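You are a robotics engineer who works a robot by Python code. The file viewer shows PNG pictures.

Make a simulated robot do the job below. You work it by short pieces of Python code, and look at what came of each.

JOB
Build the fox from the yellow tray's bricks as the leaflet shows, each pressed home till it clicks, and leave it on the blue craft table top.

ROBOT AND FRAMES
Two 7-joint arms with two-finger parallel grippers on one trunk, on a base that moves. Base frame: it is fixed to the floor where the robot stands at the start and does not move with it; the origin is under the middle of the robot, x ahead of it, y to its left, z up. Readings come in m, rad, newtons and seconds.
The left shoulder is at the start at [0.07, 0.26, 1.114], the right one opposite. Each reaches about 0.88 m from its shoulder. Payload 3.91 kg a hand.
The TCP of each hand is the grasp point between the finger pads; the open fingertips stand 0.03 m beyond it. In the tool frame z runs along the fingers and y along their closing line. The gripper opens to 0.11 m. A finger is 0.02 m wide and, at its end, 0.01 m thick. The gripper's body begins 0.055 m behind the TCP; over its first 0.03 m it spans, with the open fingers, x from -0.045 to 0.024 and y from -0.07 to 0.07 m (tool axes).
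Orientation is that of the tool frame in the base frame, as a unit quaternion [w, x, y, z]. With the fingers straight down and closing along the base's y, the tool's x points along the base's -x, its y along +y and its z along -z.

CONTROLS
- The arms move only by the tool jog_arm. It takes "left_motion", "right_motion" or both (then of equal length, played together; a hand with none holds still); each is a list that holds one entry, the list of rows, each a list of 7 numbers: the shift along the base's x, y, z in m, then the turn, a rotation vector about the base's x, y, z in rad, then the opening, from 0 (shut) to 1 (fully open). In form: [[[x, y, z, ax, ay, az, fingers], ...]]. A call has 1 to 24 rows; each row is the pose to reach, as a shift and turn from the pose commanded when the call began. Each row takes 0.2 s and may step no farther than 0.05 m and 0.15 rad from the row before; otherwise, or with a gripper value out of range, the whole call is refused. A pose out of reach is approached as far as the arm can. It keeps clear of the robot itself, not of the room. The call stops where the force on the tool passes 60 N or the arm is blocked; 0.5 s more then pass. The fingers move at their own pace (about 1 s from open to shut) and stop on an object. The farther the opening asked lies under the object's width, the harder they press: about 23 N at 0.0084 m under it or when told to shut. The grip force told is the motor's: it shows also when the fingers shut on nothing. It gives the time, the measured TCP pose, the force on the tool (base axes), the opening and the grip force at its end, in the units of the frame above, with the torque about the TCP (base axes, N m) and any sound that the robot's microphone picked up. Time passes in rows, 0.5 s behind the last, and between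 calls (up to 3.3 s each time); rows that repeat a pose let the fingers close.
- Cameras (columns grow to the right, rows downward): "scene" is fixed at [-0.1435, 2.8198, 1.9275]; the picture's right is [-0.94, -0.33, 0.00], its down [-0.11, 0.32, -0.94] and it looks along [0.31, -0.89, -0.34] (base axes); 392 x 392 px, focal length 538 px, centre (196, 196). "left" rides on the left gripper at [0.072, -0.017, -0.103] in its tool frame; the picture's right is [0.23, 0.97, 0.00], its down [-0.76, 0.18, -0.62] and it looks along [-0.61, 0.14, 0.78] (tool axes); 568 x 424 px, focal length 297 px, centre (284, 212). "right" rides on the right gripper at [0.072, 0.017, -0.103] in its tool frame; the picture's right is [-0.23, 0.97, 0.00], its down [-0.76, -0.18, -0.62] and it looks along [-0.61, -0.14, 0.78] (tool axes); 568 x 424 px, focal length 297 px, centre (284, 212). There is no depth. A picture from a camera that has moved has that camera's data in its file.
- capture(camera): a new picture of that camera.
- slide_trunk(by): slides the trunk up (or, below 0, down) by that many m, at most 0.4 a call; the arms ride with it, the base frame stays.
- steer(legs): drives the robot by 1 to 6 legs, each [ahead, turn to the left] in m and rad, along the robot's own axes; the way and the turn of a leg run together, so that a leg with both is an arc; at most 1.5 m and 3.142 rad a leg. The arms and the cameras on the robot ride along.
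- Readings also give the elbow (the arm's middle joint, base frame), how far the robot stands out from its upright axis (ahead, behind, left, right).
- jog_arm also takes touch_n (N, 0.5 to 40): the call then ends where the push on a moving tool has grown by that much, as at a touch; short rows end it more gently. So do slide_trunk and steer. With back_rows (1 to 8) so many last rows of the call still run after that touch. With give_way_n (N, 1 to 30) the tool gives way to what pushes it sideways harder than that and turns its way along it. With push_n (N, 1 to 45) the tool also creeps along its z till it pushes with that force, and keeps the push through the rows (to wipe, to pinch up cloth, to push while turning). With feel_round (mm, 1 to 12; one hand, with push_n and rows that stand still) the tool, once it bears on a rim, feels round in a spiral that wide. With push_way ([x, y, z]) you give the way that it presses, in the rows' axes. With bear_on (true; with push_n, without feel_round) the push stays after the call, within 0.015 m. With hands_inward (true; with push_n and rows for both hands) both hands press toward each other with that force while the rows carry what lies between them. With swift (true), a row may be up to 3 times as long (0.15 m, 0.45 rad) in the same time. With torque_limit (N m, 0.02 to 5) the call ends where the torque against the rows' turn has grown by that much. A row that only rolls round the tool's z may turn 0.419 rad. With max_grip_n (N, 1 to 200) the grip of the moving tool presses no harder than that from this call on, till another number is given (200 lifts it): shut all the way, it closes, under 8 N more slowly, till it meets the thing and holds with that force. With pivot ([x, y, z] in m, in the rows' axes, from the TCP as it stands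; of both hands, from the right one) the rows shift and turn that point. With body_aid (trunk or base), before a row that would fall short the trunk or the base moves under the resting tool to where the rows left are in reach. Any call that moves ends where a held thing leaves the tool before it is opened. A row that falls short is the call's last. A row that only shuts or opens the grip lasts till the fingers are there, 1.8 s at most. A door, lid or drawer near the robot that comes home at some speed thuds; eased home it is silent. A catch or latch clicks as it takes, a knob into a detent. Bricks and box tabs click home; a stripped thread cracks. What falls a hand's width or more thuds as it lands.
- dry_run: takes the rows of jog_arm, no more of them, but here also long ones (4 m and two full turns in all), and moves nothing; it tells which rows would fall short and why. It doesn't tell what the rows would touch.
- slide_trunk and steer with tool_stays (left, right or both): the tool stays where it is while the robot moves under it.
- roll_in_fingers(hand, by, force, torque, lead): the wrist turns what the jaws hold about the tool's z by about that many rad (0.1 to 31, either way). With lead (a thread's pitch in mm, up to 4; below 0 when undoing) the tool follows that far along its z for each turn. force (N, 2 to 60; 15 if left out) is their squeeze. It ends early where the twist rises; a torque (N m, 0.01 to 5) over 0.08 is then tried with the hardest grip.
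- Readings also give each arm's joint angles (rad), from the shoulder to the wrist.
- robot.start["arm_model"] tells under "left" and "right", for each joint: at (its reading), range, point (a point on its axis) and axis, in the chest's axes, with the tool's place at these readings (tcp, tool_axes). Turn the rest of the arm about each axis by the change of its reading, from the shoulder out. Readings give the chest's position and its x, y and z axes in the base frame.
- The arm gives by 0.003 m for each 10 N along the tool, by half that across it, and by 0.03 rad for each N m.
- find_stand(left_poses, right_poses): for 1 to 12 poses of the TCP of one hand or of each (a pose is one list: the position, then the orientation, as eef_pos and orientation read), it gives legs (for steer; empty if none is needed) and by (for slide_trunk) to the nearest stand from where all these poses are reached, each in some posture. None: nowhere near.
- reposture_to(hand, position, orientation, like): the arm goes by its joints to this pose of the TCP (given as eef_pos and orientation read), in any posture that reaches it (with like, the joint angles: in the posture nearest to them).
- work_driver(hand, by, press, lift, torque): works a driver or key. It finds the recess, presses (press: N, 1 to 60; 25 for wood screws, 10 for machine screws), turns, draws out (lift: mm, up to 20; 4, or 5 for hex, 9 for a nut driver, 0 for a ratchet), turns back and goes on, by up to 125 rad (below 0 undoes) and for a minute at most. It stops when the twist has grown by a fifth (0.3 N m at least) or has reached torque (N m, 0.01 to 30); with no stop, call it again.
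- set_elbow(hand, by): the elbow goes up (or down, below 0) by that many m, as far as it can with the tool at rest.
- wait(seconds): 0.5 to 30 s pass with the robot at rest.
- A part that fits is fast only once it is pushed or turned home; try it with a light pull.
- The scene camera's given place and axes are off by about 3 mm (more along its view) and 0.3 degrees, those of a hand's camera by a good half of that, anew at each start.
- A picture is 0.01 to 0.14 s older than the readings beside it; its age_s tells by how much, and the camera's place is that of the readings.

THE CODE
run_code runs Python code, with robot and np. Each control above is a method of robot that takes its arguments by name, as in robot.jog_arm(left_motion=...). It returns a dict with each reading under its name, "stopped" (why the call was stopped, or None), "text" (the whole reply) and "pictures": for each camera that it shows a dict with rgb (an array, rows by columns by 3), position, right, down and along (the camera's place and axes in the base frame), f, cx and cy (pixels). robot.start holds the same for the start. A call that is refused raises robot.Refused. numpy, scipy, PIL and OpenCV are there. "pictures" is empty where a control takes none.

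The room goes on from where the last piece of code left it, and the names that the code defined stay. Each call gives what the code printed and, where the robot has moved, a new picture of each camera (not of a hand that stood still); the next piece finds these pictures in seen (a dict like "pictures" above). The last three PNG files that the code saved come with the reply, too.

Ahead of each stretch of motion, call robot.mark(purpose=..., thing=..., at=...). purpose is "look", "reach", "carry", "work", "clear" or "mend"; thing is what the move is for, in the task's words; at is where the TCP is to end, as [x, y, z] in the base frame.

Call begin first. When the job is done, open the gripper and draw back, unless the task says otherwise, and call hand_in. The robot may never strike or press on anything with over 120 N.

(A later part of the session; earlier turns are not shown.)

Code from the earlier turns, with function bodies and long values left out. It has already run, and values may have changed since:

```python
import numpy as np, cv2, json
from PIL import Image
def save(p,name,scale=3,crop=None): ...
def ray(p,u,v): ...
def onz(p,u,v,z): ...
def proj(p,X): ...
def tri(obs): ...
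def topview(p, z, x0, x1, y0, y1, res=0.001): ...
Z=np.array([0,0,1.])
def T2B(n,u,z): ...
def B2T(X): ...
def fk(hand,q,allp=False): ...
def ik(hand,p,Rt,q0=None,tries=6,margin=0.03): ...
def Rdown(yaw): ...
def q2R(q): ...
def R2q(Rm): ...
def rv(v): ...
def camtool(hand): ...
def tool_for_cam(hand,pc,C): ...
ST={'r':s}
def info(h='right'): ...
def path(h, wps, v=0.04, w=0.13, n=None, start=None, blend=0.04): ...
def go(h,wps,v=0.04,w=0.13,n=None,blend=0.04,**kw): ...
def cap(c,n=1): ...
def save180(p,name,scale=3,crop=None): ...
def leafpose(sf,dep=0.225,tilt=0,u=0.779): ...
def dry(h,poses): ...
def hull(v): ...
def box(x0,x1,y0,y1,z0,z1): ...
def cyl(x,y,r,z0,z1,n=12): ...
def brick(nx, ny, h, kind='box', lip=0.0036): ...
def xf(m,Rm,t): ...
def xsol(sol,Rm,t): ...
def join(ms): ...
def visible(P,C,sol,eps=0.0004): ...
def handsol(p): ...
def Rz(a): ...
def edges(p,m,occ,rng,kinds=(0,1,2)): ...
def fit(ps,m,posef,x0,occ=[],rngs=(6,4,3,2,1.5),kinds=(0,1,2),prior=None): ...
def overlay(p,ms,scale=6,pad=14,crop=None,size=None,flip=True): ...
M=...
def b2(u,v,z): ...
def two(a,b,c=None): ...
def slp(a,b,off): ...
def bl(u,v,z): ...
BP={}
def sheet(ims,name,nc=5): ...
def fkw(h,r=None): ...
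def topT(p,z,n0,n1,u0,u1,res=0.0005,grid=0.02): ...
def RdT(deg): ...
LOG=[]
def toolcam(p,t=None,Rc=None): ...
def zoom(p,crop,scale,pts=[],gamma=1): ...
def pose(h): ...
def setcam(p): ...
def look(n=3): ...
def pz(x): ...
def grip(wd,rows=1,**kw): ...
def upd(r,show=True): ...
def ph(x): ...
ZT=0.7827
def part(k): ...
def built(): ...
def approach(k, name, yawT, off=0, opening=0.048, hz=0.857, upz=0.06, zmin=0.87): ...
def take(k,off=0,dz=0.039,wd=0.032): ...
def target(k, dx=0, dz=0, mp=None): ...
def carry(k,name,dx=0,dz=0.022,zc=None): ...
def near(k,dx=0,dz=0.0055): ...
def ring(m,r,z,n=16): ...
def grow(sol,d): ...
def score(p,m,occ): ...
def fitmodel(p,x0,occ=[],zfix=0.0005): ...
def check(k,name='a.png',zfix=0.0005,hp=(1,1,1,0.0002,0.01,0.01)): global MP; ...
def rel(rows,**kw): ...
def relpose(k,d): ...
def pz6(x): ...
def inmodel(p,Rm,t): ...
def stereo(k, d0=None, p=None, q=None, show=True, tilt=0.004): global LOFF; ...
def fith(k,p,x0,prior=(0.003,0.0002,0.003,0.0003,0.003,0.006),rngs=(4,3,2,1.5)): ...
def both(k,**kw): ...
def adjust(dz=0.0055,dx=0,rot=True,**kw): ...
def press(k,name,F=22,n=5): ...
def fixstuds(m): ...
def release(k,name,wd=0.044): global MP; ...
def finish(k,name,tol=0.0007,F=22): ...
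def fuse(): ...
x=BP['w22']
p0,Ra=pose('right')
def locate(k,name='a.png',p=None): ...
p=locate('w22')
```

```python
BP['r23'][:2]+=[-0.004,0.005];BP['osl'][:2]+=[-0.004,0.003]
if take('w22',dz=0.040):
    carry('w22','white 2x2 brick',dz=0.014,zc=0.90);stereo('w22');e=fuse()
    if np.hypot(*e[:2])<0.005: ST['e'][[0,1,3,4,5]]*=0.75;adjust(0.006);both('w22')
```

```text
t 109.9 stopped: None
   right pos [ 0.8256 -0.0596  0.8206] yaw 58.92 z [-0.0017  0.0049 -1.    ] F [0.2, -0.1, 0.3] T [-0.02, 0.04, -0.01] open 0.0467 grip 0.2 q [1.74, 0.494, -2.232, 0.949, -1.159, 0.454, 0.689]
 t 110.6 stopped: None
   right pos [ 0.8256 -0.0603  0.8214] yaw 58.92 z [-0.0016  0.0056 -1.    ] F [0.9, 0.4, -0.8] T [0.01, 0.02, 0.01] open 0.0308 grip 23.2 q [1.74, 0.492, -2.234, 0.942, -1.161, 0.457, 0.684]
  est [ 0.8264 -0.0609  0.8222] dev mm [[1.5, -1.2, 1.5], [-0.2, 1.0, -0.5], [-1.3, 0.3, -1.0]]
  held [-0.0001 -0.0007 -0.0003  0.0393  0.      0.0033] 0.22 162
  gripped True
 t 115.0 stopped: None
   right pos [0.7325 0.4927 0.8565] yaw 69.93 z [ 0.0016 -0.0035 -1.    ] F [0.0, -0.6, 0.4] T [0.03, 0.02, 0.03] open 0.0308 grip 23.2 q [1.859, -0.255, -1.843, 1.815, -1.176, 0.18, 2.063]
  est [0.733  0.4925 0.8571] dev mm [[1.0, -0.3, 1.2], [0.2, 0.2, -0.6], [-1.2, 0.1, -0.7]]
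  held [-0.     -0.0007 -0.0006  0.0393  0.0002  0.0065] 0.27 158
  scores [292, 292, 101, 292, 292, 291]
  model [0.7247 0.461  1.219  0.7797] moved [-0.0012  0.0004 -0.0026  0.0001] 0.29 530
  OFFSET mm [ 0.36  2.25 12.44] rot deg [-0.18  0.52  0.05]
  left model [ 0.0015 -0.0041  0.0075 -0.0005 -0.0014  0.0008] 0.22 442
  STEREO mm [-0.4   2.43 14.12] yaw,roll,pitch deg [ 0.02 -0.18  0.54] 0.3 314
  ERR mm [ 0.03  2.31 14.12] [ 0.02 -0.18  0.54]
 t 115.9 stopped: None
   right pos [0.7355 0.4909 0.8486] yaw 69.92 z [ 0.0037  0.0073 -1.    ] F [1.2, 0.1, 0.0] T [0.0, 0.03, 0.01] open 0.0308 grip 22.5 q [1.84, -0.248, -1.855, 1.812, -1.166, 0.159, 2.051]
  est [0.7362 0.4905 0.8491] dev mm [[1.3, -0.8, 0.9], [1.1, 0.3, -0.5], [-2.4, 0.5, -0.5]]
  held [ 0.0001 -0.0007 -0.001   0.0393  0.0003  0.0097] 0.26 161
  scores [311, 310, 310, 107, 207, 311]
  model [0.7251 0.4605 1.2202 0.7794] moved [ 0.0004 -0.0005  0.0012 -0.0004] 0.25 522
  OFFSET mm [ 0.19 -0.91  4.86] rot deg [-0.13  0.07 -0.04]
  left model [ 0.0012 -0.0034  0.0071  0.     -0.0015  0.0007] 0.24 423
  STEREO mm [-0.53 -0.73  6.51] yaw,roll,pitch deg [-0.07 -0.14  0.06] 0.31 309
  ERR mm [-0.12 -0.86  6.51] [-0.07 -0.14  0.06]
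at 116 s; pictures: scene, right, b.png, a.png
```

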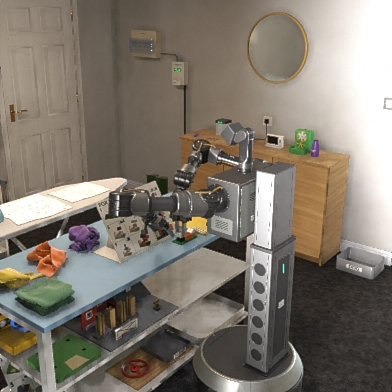

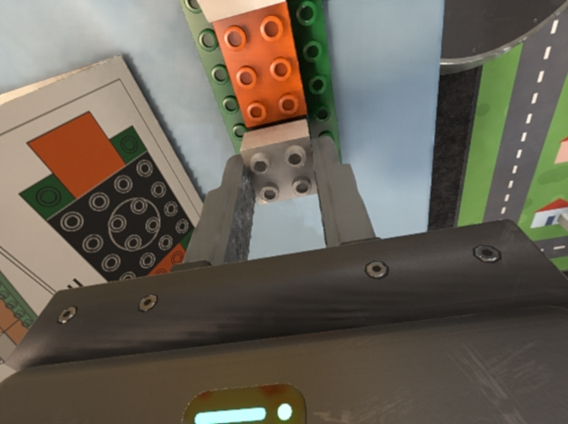

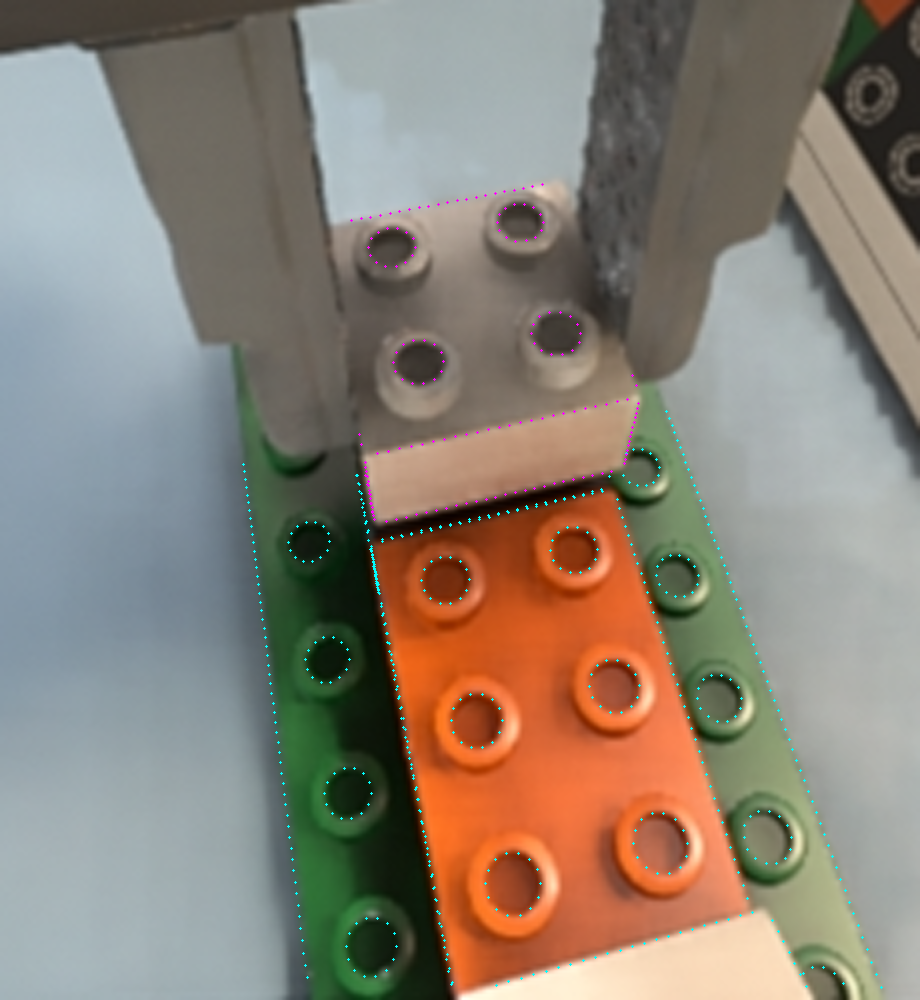

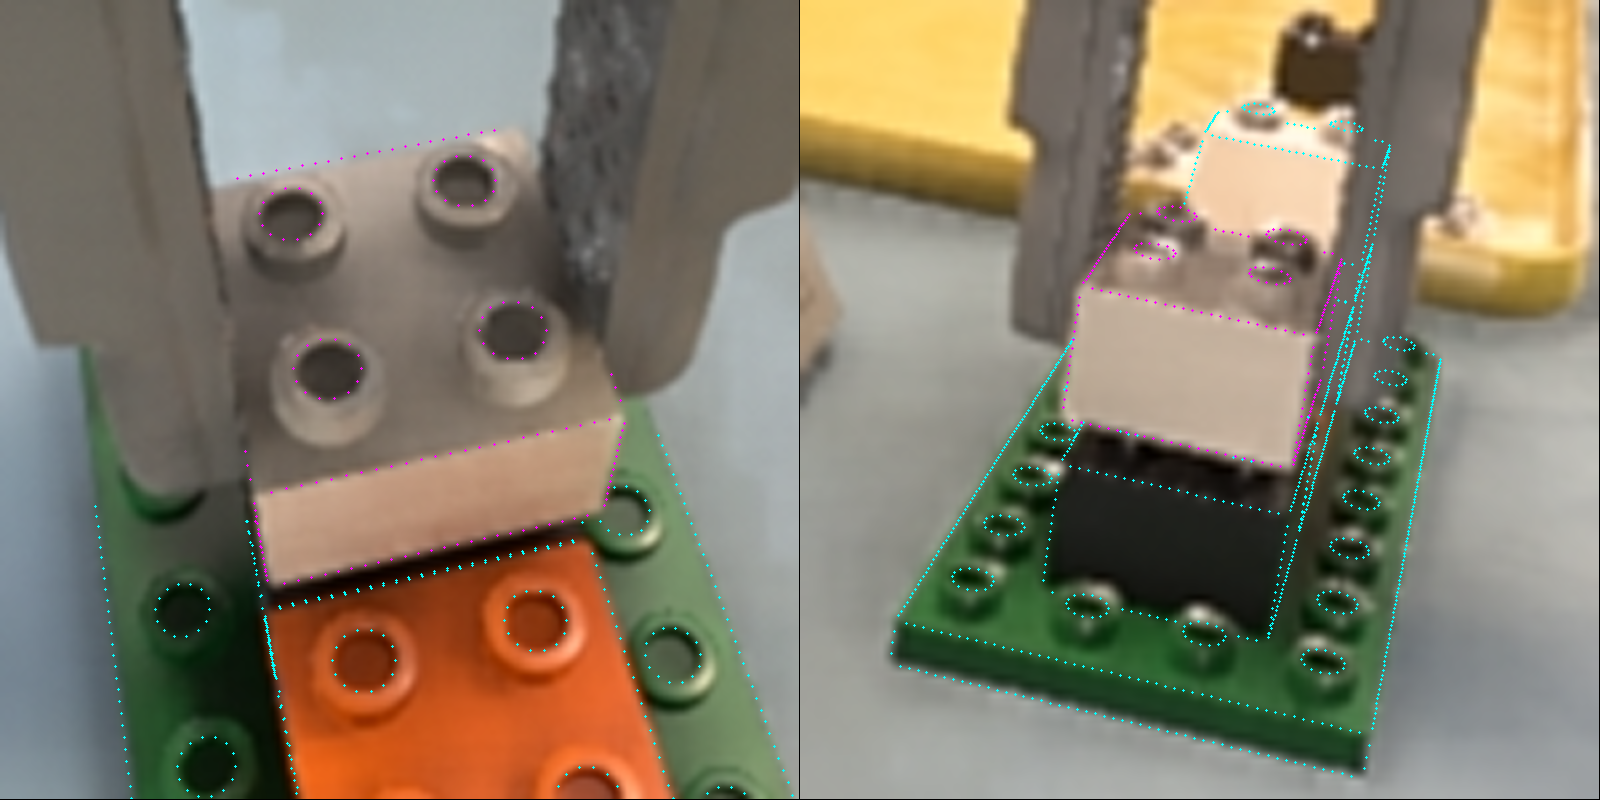

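```python
finish('w22','white 2x2 brick')
```

```text
t 116.3 stopped: None
   right pos [0.7356 0.4912 0.8486] yaw 69.92 z [ 0.0037  0.0072 -1.    ] F [0.4, 0.8, -0.4] T [-0.01, 0.01, -0.01] open 0.0308 grip 22.7 q [1.84, -0.248, -1.855, 1.812, -1.166, 0.159, 2.051]
  est [0.7363 0.4908 0.849 ] dev mm [[1.4, -0.8, 0.9], [1.0, 0.4, -0.4], [-2.4, 0.4, -0.4]]
  held [ 0.0002 -0.0007 -0.0012  0.0392  0.0003  0.0124] 0.23 161
  scores [304, 304, 304, 304, 304, 304]
  model [0.7251 0.4606 1.22   0.7792] moved [ 0.0001  0.0001 -0.0001 -0.0001] 0.26 517
  OFFSET mm [ 0.34 -0.8   4.99] rot deg [-0.12  0.23 -0.04]
  left model [ 0.0011 -0.0034  0.0068  0.0002 -0.0015  0.0008] 0.24 416
  STEREO mm [-0.35 -0.66  6.58] yaw,roll,pitch deg [-0.08 -0.15  0.21] 0.31 310
  ERR mm [ 0.05 -0.76  6.58] [-0.08 -0.15  0.21]
 t 117.0 stopped: None
   right pos [0.7342 0.4915 0.8467] yaw 69.84 z [ 0.0054  0.0069 -1.    ] F [0.0, 0.3, 0.0] T [0.04, -0.02, 0.0] open 0.0308 grip 23.2 q [1.836, -0.248, -1.857, 1.813, -1.166, 0.154, 2.054]
  est [0.7351 0.4915 0.8472] dev mm [[1.7, 0.1, 1.1], [-0.1, 0.6, -0.7], [-1.6, -0.7, -0.4]]
  held [ 0.0002 -0.0006 -0.0015  0.0392  0.0003  0.0144] 0.26 162
  scores [300, 300, 99, 301, 300, 196]
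  model [0.7247 0.4611 1.222  0.7794] moved [-0.0004  0.0005  0.0019  0.0002] 0.28 522
  OFFSET mm [ 0.32 -0.08  3.  ] rot deg [-0.18  0.29 -0.22]
  left model [ 0.0013 -0.0038  0.0079  0.0001 -0.0019  0.0014] 0.24 393
  STEREO mm [-0.29  0.09  4.41] yaw,roll,pitch deg [-0.27 -0.19  0.25] 0.3 315
  ERR mm [ 0.08 -0.03  4.41] [-0.27 -0.19  0.25]
 t 118.3 stopped: None
  >> heard: click
   right pos [0.7347 0.4914 0.8429] yaw 69.89 z [ 0.0077  0.0088 -0.9999] F [-1.4, -0.4, 22.2] T [-0.01, 0.06, 0.02] open 0.0308 grip 23.3 q [1.824, -0.25, -1.864, 1.805, -1.164, 0.145, 2.047]
  est [0.7355 0.4907 0.8436] dev mm [[1.6, -1.2, 1.4], [-0.8, 0.8, -1.5], [-0.8, 0.5, 0.1]]
  held [ 0.     -0.0006 -0.0018  0.0391  0.0001  0.015 ] 0.3 160
  scores [262, 262, 262, 70, 210, 263]
  model [0.725  0.4603 1.2161 0.78  ] moved [ 0.0003 -0.0008 -0.0058  0.0005] 0.28 480
  OFFSET mm [ 0.65 -0.08 -1.1 ] rot deg [-0.26  0.24  0.12]
  left model [ 0.0009 -0.0029  0.0065 -0.0008 -0.0031  0.0021] 0.24 489
  STEREO mm [0.02 0.1  0.39] yaw,roll,pitch deg [ 0.07 -0.25  0.15] 0.3 300
  ERR mm [ 0.4  -0.03  0.39] [ 0.07 -0.25  0.15]
CLICK True
at 118 s; pictures: scene, right, b.png, a.png
```

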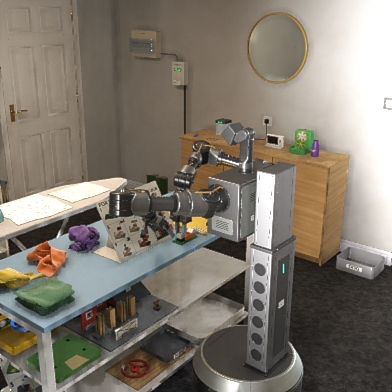

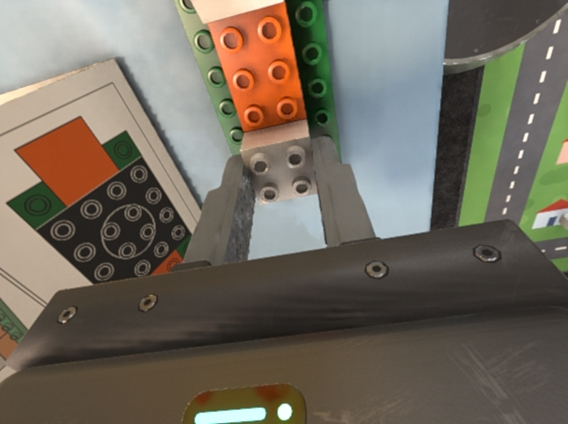

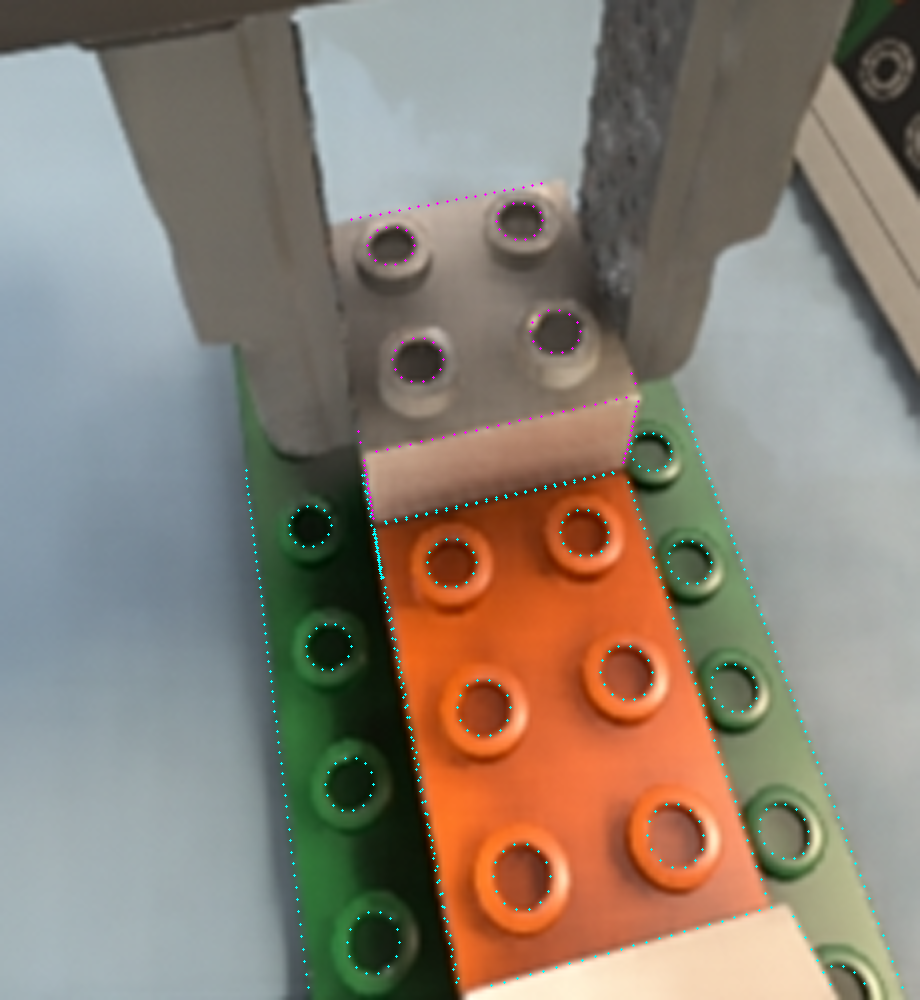

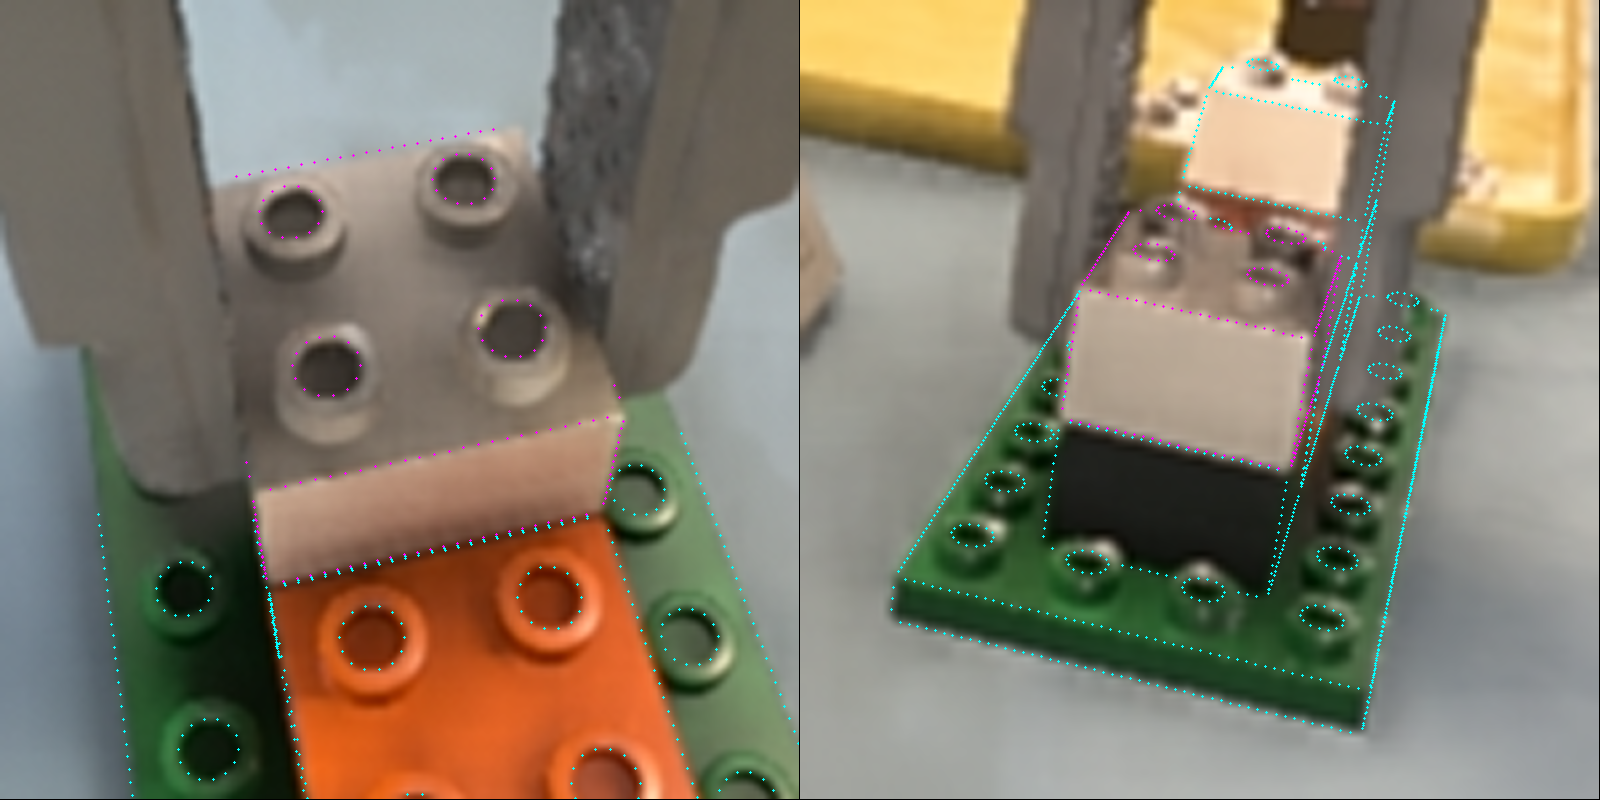

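```python
def fuse():
    d=ST['d'].copy();d[1]=0.7*ST['off'][1]+0.3*d[1];d[0]=0.8*(d[0]+0.00015)+0.2*ST['off'][0];d[2]-=0.0003;ST['e']=d;print('  ERR mm',np.round(d[:3]*1000,2),np.round(np.degrees(d[3:]),2));return d
x=BP['osl'];release('w22','white 2x2 brick');p0,Ra=pose('right')
if dry('right',[(p0+0.06*Z,Ra),([x[0],x[1],0.857],RdT(-18)),([x[0],x[1],0.82],RdT(-20))]):
    approach('osl','orange 2x2 slope brick',-18,off=0.004,upz=0.05)
```

```text
t 119.5 stopped: None
   right pos [0.7354 0.4907 0.8444] yaw 69.94 z [-0.0021  0.0064 -1.    ] F [-0.2, 0.1, 0.7] T [-0.01, 0.02, 0.01] open 0.0435 grip 0.1 q [1.827, -0.251, -1.859, 1.803, -1.169, 0.157, 2.046]
  est [0.7358 0.4907 0.8452] dev mm [[0.9, -0.0, 1.6], [-0.5, 0.1, -0.4], [-0.3, -0.1, -1.1]]
  scores [439, 439, 438, 141, 439, 323]
  model [0.7257 0.4604 1.2138 0.7802] moved [ 0.0007  0.0002 -0.0023  0.0002] 0.32 819
every row is in reach
 t 124.1 stopped: None
   right pos [0.8877 0.1229 0.8543] yaw -36.88 z [-0.0082 -0.0029 -1.    ] F [0.0, -0.3, 0.6] T [0.01, -0.01, 0.0] open 0.0468 grip 0.2 q [1.765, 0.251, -2.037, 1.105, -1.281, 0.347, 2.721]
  est [0.8879 0.1235 0.8546] dev mm [[0.4, 1.2, 0.4], [-0.7, -1.8, -0.3], [0.3, 0.6, -0.2]]
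  brick [0.8831 0.1247 2.4908 0.7823] moved [-0.0011 -0.0017 -0.0032 -0.0004] 0.29 203 130 [0.3452 0.3317 0.    ]
at 124 s; pictures: scene, right, a.png
```

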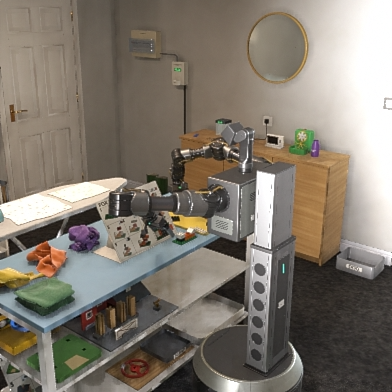

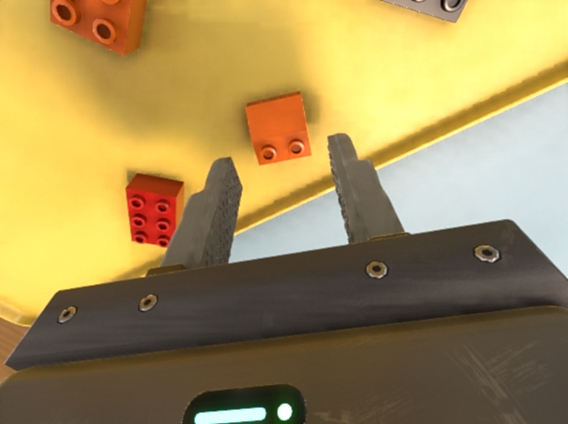

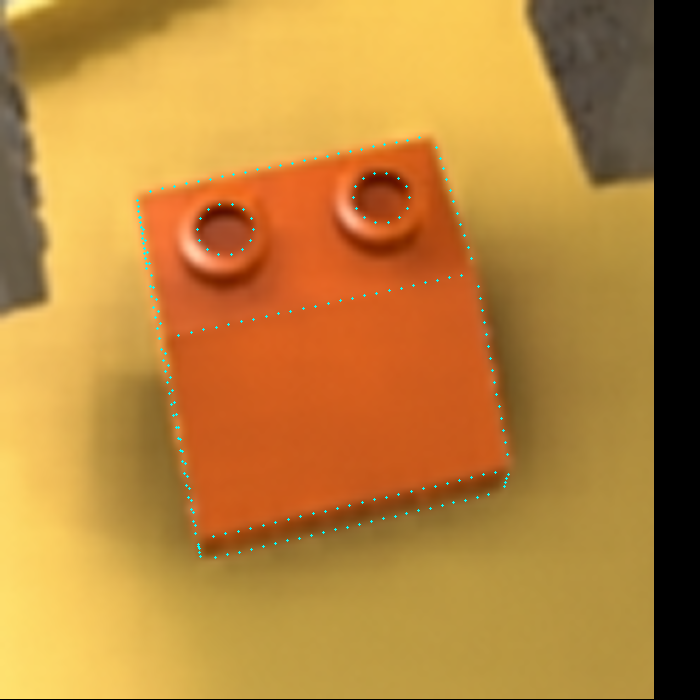

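```python
locate('r23',p=LOG[-1])
if take('osl',off=0.002,dz=0.039):
    carry('osl','orange 2x2 slope brick',dx=-0.005,dz=0.013,zc=0.90);stereo('osl');e=fuse()
    if abs(e[0]+0.005)<0.004 and abs(e[1])<0.004: ST['e'][[1,3,4,5]]*=0.65;adjust(0.0055,dx=-0.0002);both('osl')
```

```text
brick [ 0.8559  0.021  -1.1043  0.7826] moved [-0.001  -0.0029 -0.0141 -0.0001] 0.17 145 94 [0.3537 0.2249 0.    ]
 t 125.7 stopped: None
   right pos [0.8843 0.1257 0.8217] yaw -37.44 z [-0.0007  0.002  -1.    ] F [0.5, -0.8, 0.0] T [-0.02, 0.0, -0.01] open 0.0468 grip 0.1 q [1.721, 0.264, -2.056, 1.136, -1.215, 0.311, 2.763]
 t 126.5 stopped: None
   right pos [0.8844 0.1256 0.8232] yaw -37.40 z [ 0.0023 -0.0079 -1.    ] F [0.6, 0.1, -0.3] T [0.03, 0.0, -0.01] open 0.0306 grip 22.8 q [1.723, 0.262, -2.056, 1.141, -1.216, 0.302, 2.768]
  est [0.8841 0.1253 0.8236] dev mm [[-0.4, -0.5, 0.7], [-0.2, -0.7, -0.6], [0.7, 1.2, -0.2]]
  held [ 0.0002 -0.0007  3.1408  0.0408 -0.0004  0.0003] 0.22 119
  gripped True
 t 131.4 stopped: None
   right pos [0.7245 0.4554 0.8581] yaw 69.39 z [-0.0046 -0.0007 -1.    ] F [0.5, -0.3, 0.2] T [0.01, -0.01, 0.01] open 0.0306 grip 23.3 q [1.883, -0.164, -1.88, 1.925, -1.133, 0.166, 2.082]
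  est [0.7249 0.4552 0.8585] dev mm [[0.8, -0.2, 0.8], [-0.6, -0.8, -0.7], [-0.2, 1.1, -0.1]]
  held [ 0.0003 -0.0007  3.1406  0.0407 -0.0006  0.0008] 0.34 123
  scores [541, 542, 542, 542, 388, 365]
  model [0.7259 0.4607 1.2181 0.7794] moved [ 0.0002  0.0003  0.0043 -0.0008] 0.22 809
  OFFSET mm [-5.83 -1.54 12.75] rot deg [ 0.27  0.18 -0.47]
  left model [ 0.0014 -0.0018  0.0072 -0.0012 -0.0008  0.0005] 0.27 836
  STEREO mm [-6.78 -1.32 14.71] yaw,roll,pitch deg [-0.55  0.31  0.16] 0.35 214
  ERR mm [-6.47 -1.47 14.41] [-0.55  0.31  0.16]
 t 132.4 stopped: None
   right pos [0.725  0.4619 0.8498] yaw 69.90 z [-0.0049 -0.0004 -1.    ] F [-0.3, -0.7, -0.2] T [-0.03, 0.0, 0.01] open 0.0306 grip 23.7 q [1.866, -0.183, -1.89, 1.906, -1.129, 0.154, 2.072]
  est [0.7248 0.4616 0.8506] dev mm [[-0.4, -0.7, 1.5], [-0.2, -0.3, -1.1], [0.5, 0.9, -0.4]]
  held [ 0.0003 -0.0007  3.1403  0.0407 -0.0008  0.0009] 0.3 133
  scores [450, 450, 190, 450, 361, 315]
  model [0.7255 0.4609 1.2168 0.7798] moved [-0.0004  0.0002 -0.0013  0.0003] 0.26 735
  OFFSET mm [0.01 0.35 4.58] rot deg [0.31 0.2  0.11]
  left model [ 0.0019 -0.0021  0.0098 -0.0015 -0.0007  0.0013] 0.25 738
  STEREO mm [-0.71  0.54  6.23] yaw,roll,pitch deg [0.03 0.34 0.18] 0.28 211
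  ERR mm [-0.45  0.41  5.93] [0.03 0.34 0.18]
at 132 s; pictures: scene, right, b.png, a.png
```

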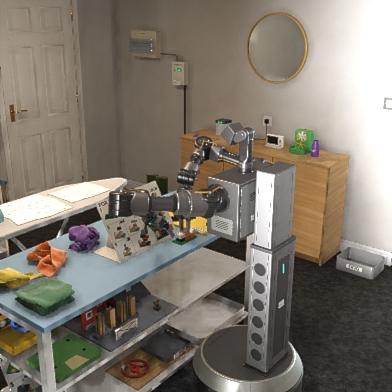

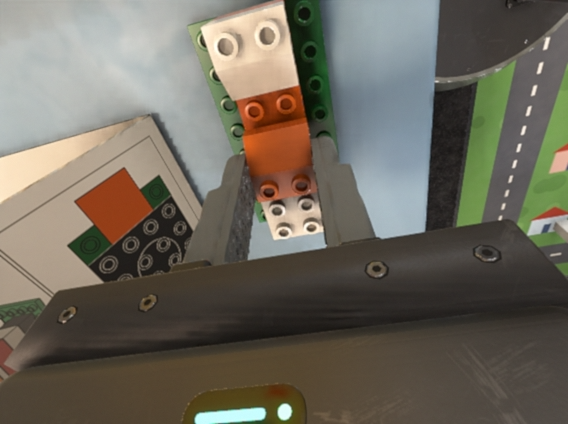

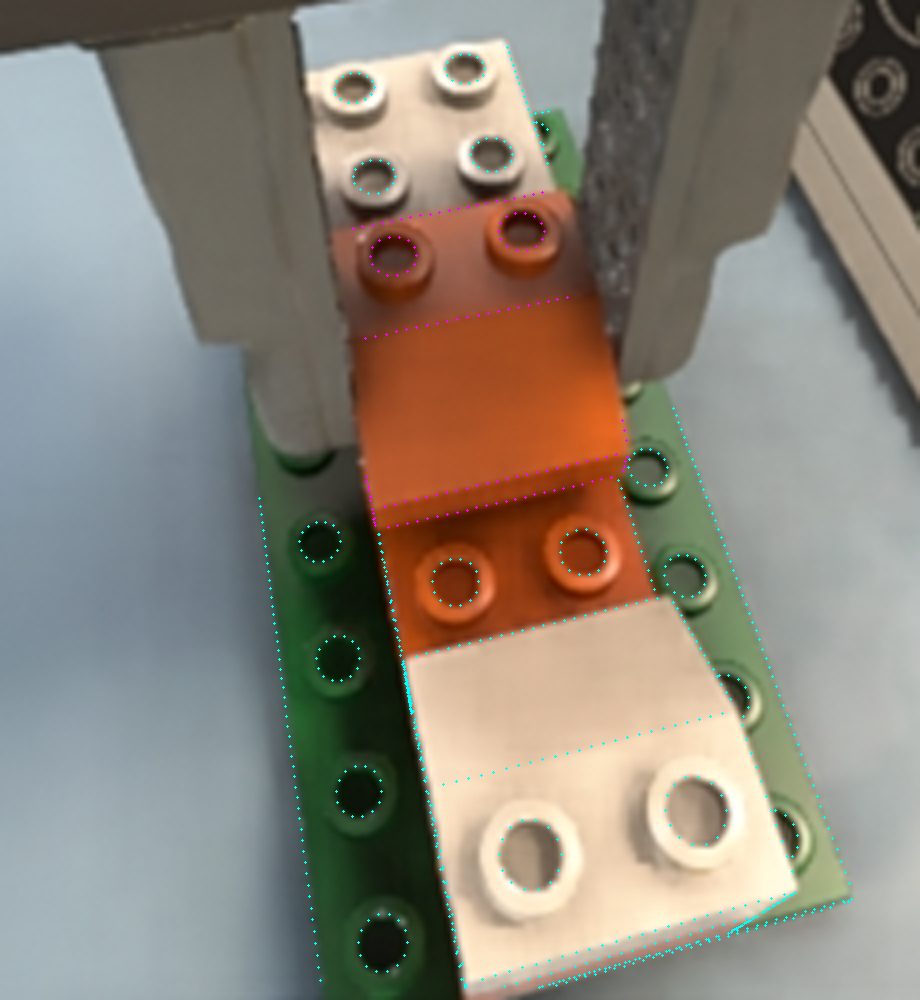

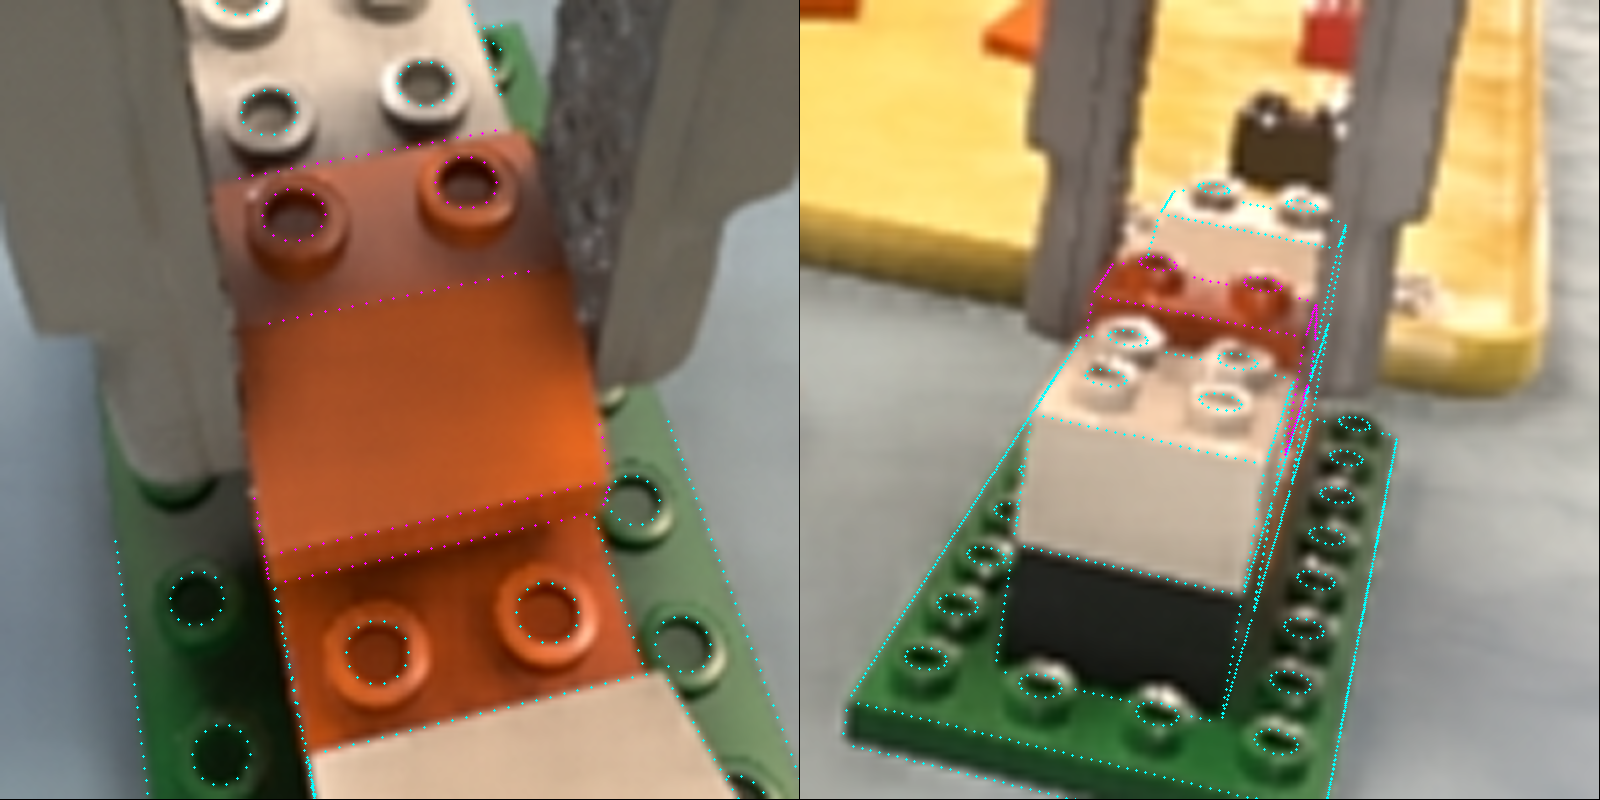

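```python
finish('osl','orange 2x2 slope brick')
```

```text
t 133.8 stopped: None
  >> heard: click
   right pos [0.7249 0.4621 0.8436] yaw 69.94 z [-0.0007  0.0016 -1.    ] F [-0.4, -0.5, 22.4] T [-0.01, 0.0, 0.01] open 0.0306 grip 22.9 q [1.85, -0.187, -1.899, 1.899, -1.127, 0.136, 2.066]
  est [0.7252 0.4616 0.8442] dev mm [[0.5, -1.1, 1.2], [-0.6, 0.0, -1.0], [0.0, 1.1, -0.1]]
  held [ 0.0003 -0.0007  3.1401  0.0406 -0.0009  0.0008] 0.44 122
  scores [432, 431, 348, 171, 348, 431]
  model [0.7255 0.4603 1.2159 0.7797] moved [ 0.0001 -0.0006 -0.001  -0.    ] 0.27 710
  OFFSET mm [ 0.83  0.1  -1.65] rot deg [0.06 0.01 0.17]
  left model [ 0.0017 -0.0035  0.0082 -0.0011 -0.0013  0.0013] 0.26 701
  STEREO mm [-0.13  0.31  0.67] yaw,roll,pitch deg [ 0.11  0.06 -0.02] 0.24 182
  ERR mm [0.18 0.16 0.37] [ 0.11  0.06 -0.02]
CLICK True
at 134 s; pictures: scene, right, b.png, a.png
```

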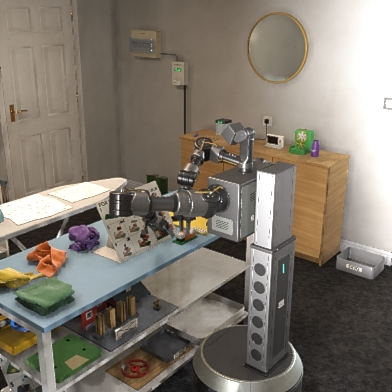

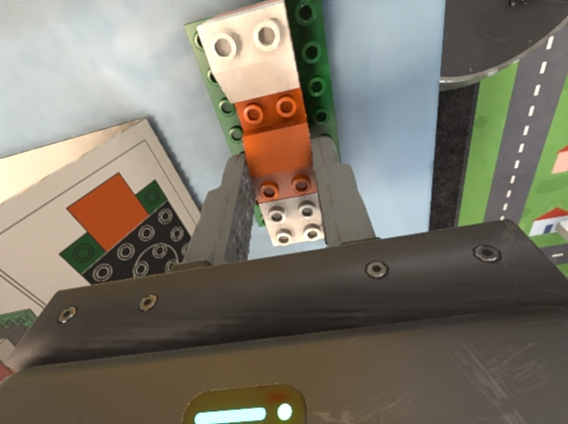

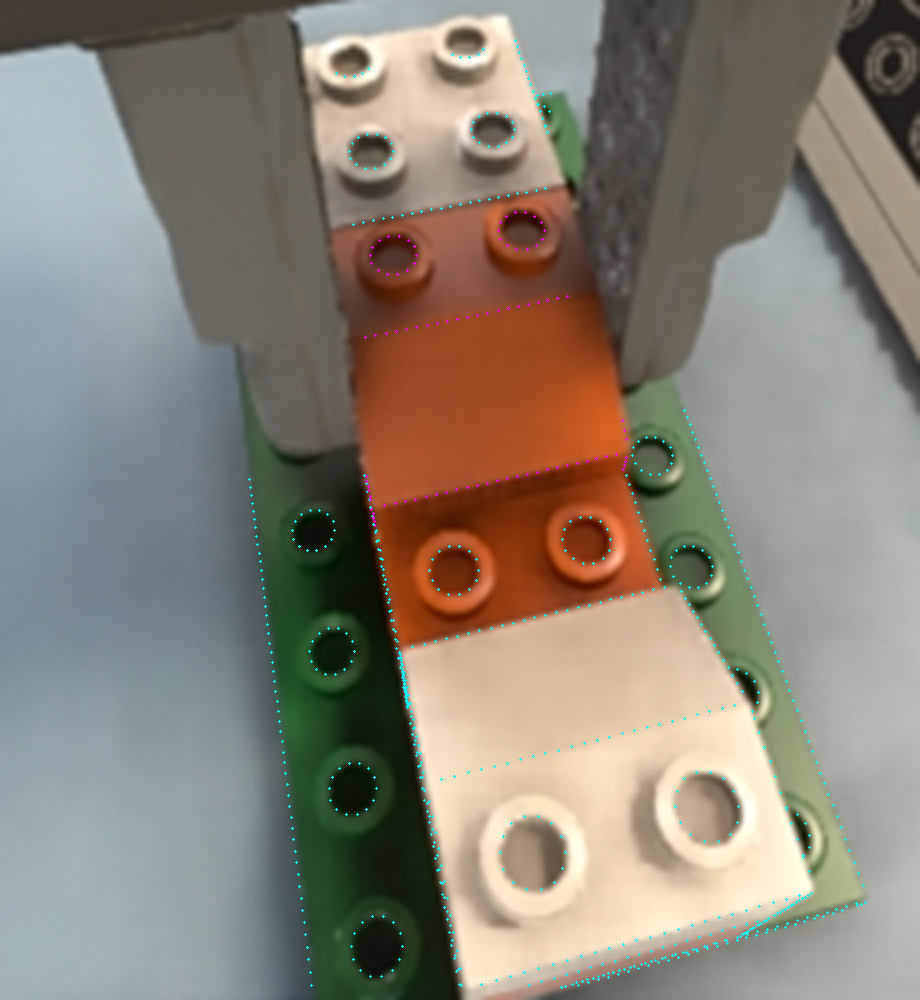

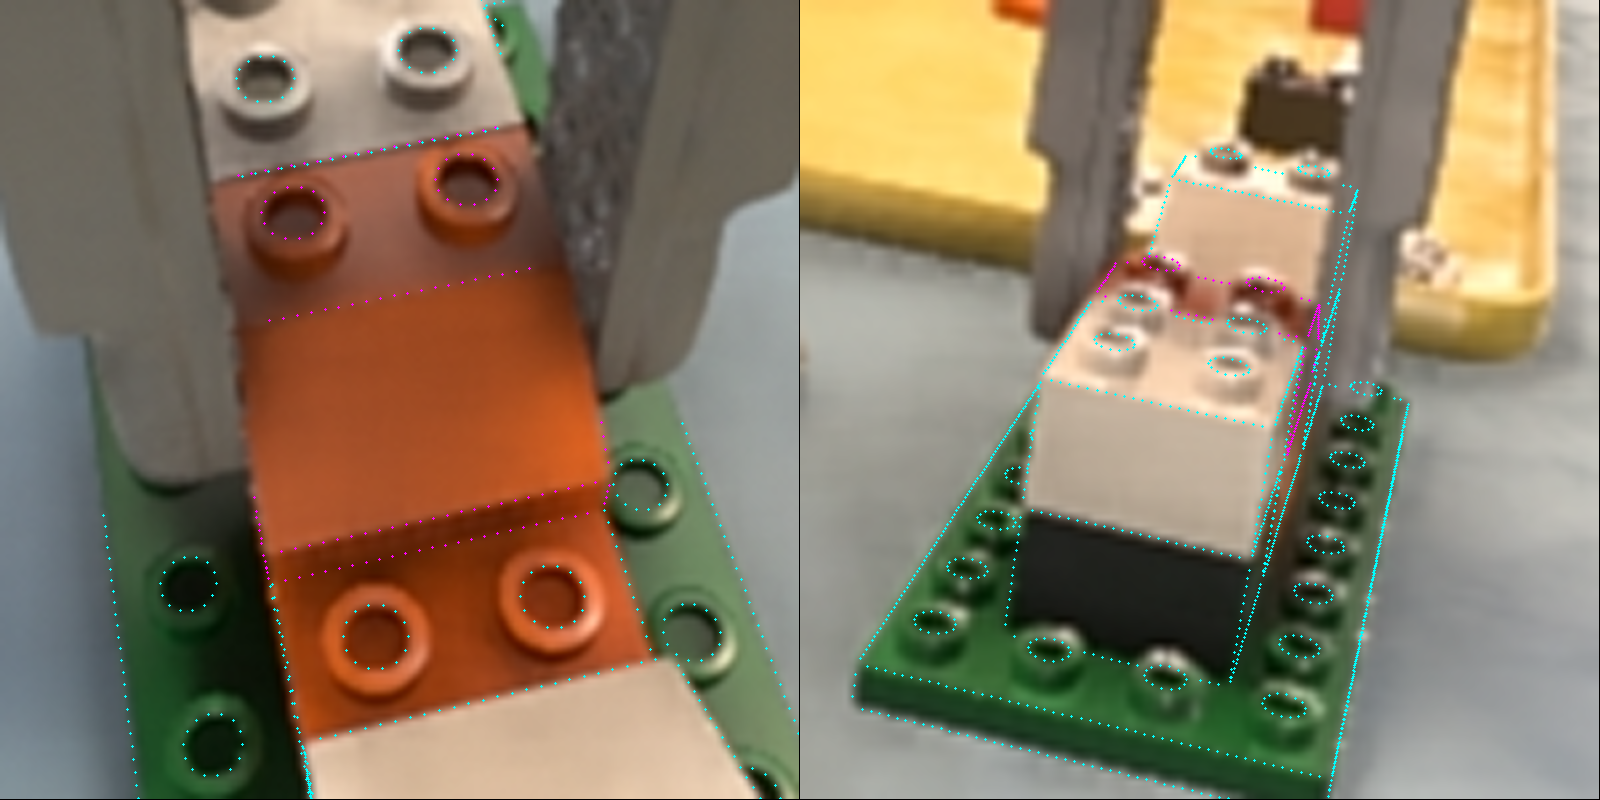

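```python
x=BP['r23'];release('osl','orange 2x2 slope brick');p0,Ra=pose('right')
if dry('right',[(p0+0.06*Z,Ra),([x[0],x[1],0.857],RdT(136)),([x[0],x[1],0.82],RdT(136))]):
    approach('r23','red 2x3 brick',136,upz=0.05)
```

```text
t 134.6 stopped: None
   right pos [0.7241 0.4622 0.8445] yaw 69.90 z [-0.0099 -0.0007 -1.    ] F [0.4, -0.4, 0.9] T [-0.01, 0.02, -0.02] open 0.0447 grip 0.1 q [1.852, -0.187, -1.894, 1.899, -1.133, 0.148, 2.068]
  est [0.7247 0.4625 0.845 ] dev mm [[1.1, 0.6, 1.0], [-0.5, 0.2, -0.4], [-0.7, -0.8, -0.6]]
  scores [751, 751, 735, 752, 641, 495]
  model [0.7254 0.4608 1.2149 0.7798] moved [-0.0002  0.0005 -0.0009  0.0001] 0.27 1178
every row is in reach
 t 138.7 stopped: None
   right pos [0.8561 0.0204 0.8554] yaw 116.63 z [ 0.0005  0.0019 -1.    ] F [0.0, 0.5, -0.5] T [-0.03, 0.01, -0.04] open 0.0476 grip 0.1 q [1.82, 0.405, -2.203, 1.103, -1.18, 0.436, -0.106]
  est [0.8566 0.0206 0.8559] dev mm [[0.8, 0.5, 1.1], [-0.1, 0.3, -0.6], [-0.8, -0.8, -0.5]]
  brick [0.8556 0.0243 2.0257 0.7822] moved [-0.0004  0.0033 -0.0116 -0.0005] 0.29 310 176 [0.3523 0.2279 0.    ]
at 139 s; pictures: scene, right, a.png
```

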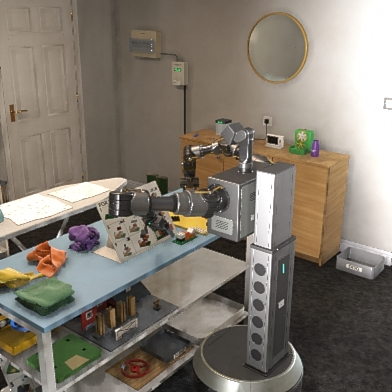

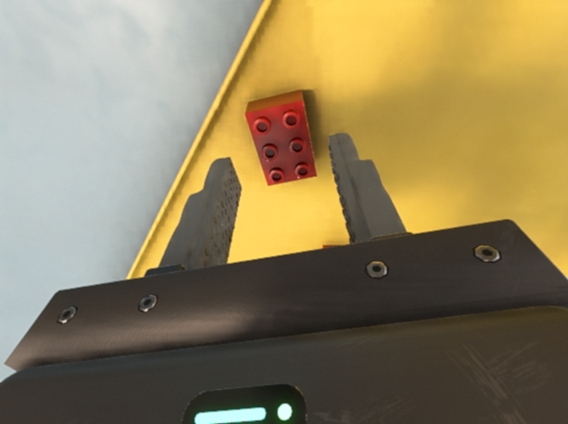

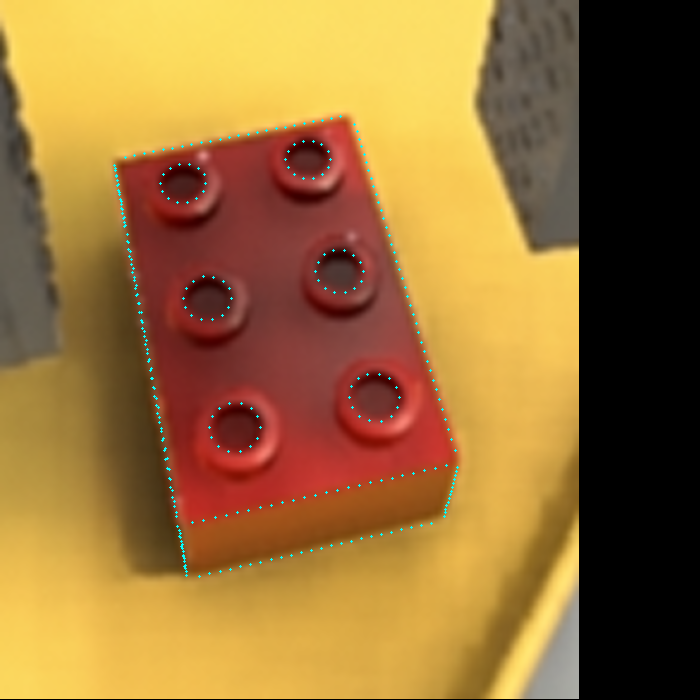

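```python
def settle(k,dx=0):
    e=ST['e'];print('  settle');ST['e'][[1,3,4,5]]*=0.65
    if dx==0: ST['e'][0]*=0.8
    adjust(0.0055,dx=dx);both(k)
if take('r23',dz=0.039):
    carry('r23','red 2x3 brick',dz=0.014,zc=0.91);stereo('r23');e=fuse()
    if np.hypot(*e[:2])<0.005: settle('r23')
```

```text
t 140.2 stopped: None
   right pos [0.8548 0.0245 0.822 ] yaw 116.22 z [ 0.0007  0.0044 -1.    ] F [-1.0, -0.7, 0.0] T [0.02, -0.01, -0.01] open 0.0476 grip 0.0 q [1.758, 0.407, -2.19, 1.103, -1.14, 0.391, -0.084]
 t 140.7 stopped: None
   right pos [0.8554 0.0245 0.8231] yaw 116.20 z [ 0.0008  0.0041 -1.    ] F [0.4, -0.2, -0.9] T [-0.06, 0.0, 0.01] open 0.0306 grip 22.5 q [1.759, 0.407, -2.19, 1.103, -1.141, 0.391, -0.084]
  est [0.8557 0.0249 0.8235] dev mm [[0.6, 0.8, 0.7], [0.2, -0.1, 0.2], [-0.8, -0.7, -0.9]]
  held [ 0.0003 -0.0007 -0.0008  0.0407  0.      0.0003] 0.25 202
  gripped True
 t 144.9 stopped: None
   right pos [0.7321 0.4808 0.8781] yaw 69.49 z [-0.0045 -0.006  -1.    ] F [1.3, 0.5, -1.3] T [0.02, -0.02, 0.01] open 0.0306 grip 22.9 q [1.887, -0.215, -1.801, 1.848, -1.21, 0.216, 2.068]
  est [0.7319 0.4806 0.8788] dev mm [[-0.5, -0.3, 1.4], [0.7, -0.0, -0.2], [-0.2, 0.3, -1.2]]
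  held [ 0.0002 -0.0007 -0.0009  0.0406 -0.0008  0.0005] 0.24 190
  scores [304, 304, 304, 304, 226, 305]
  model [0.7254 0.4605 1.2177 0.78  ] moved [ 0.     -0.0003  0.0027  0.0002] 0.28 503
  OFFSET mm [-3.38  0.31 13.4 ] rot deg [ 0.19  0.43 -0.31]
  left model [ 0.0017 -0.0035  0.0049 -0.0011 -0.0001  0.0019] 0.3 893
  STEREO mm [-3.63  0.39 13.91] yaw,roll,pitch deg [-0.32  0.22  0.41] 0.39 356
  ERR mm [-3.46  0.33 13.61] [-0.32  0.22  0.41]
  settle
 t 146.3 stopped: None
   right pos [0.7336 0.4841 0.8701] yaw 69.49 z [-0.0022  0.0047 -1.    ] F [0.0, -0.1, 0.0] T [0.0, 0.03, 0.0] open 0.0306 grip 23.1 q [1.868, -0.218, -1.812, 1.838, -1.199, 0.194, 2.061]
  est [0.7336 0.4837 0.8707] dev mm [[0.0, -0.8, 1.1], [-0.3, 0.9, 0.0], [0.3, -0.1, -1.1]]
  held [ 0.0002 -0.0007 -0.0011  0.0406 -0.0013  0.0006] 0.22 193
  scores [330, 330, 99, 330, 329, 243]
  model [0.7246 0.4608 1.2164 0.7801] moved [-0.0008  0.0003 -0.0013  0.0001] 0.22 508
  OFFSET mm [ 0.59 -0.98  5.17] rot deg [ 0.27 -0.2  -0.29]
  left model [ 0.0024 -0.004   0.0054 -0.0014 -0.0003  0.0013] 0.27 754
  STEREO mm [ 0.33 -0.9   5.67] yaw,roll,pitch deg [-0.32  0.32 -0.23] 0.32 348
  ERR mm [ 0.5  -0.96  5.37] [-0.32  0.32 -0.23]
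at 146 s; pictures: scene, right, b.png, a.png
```

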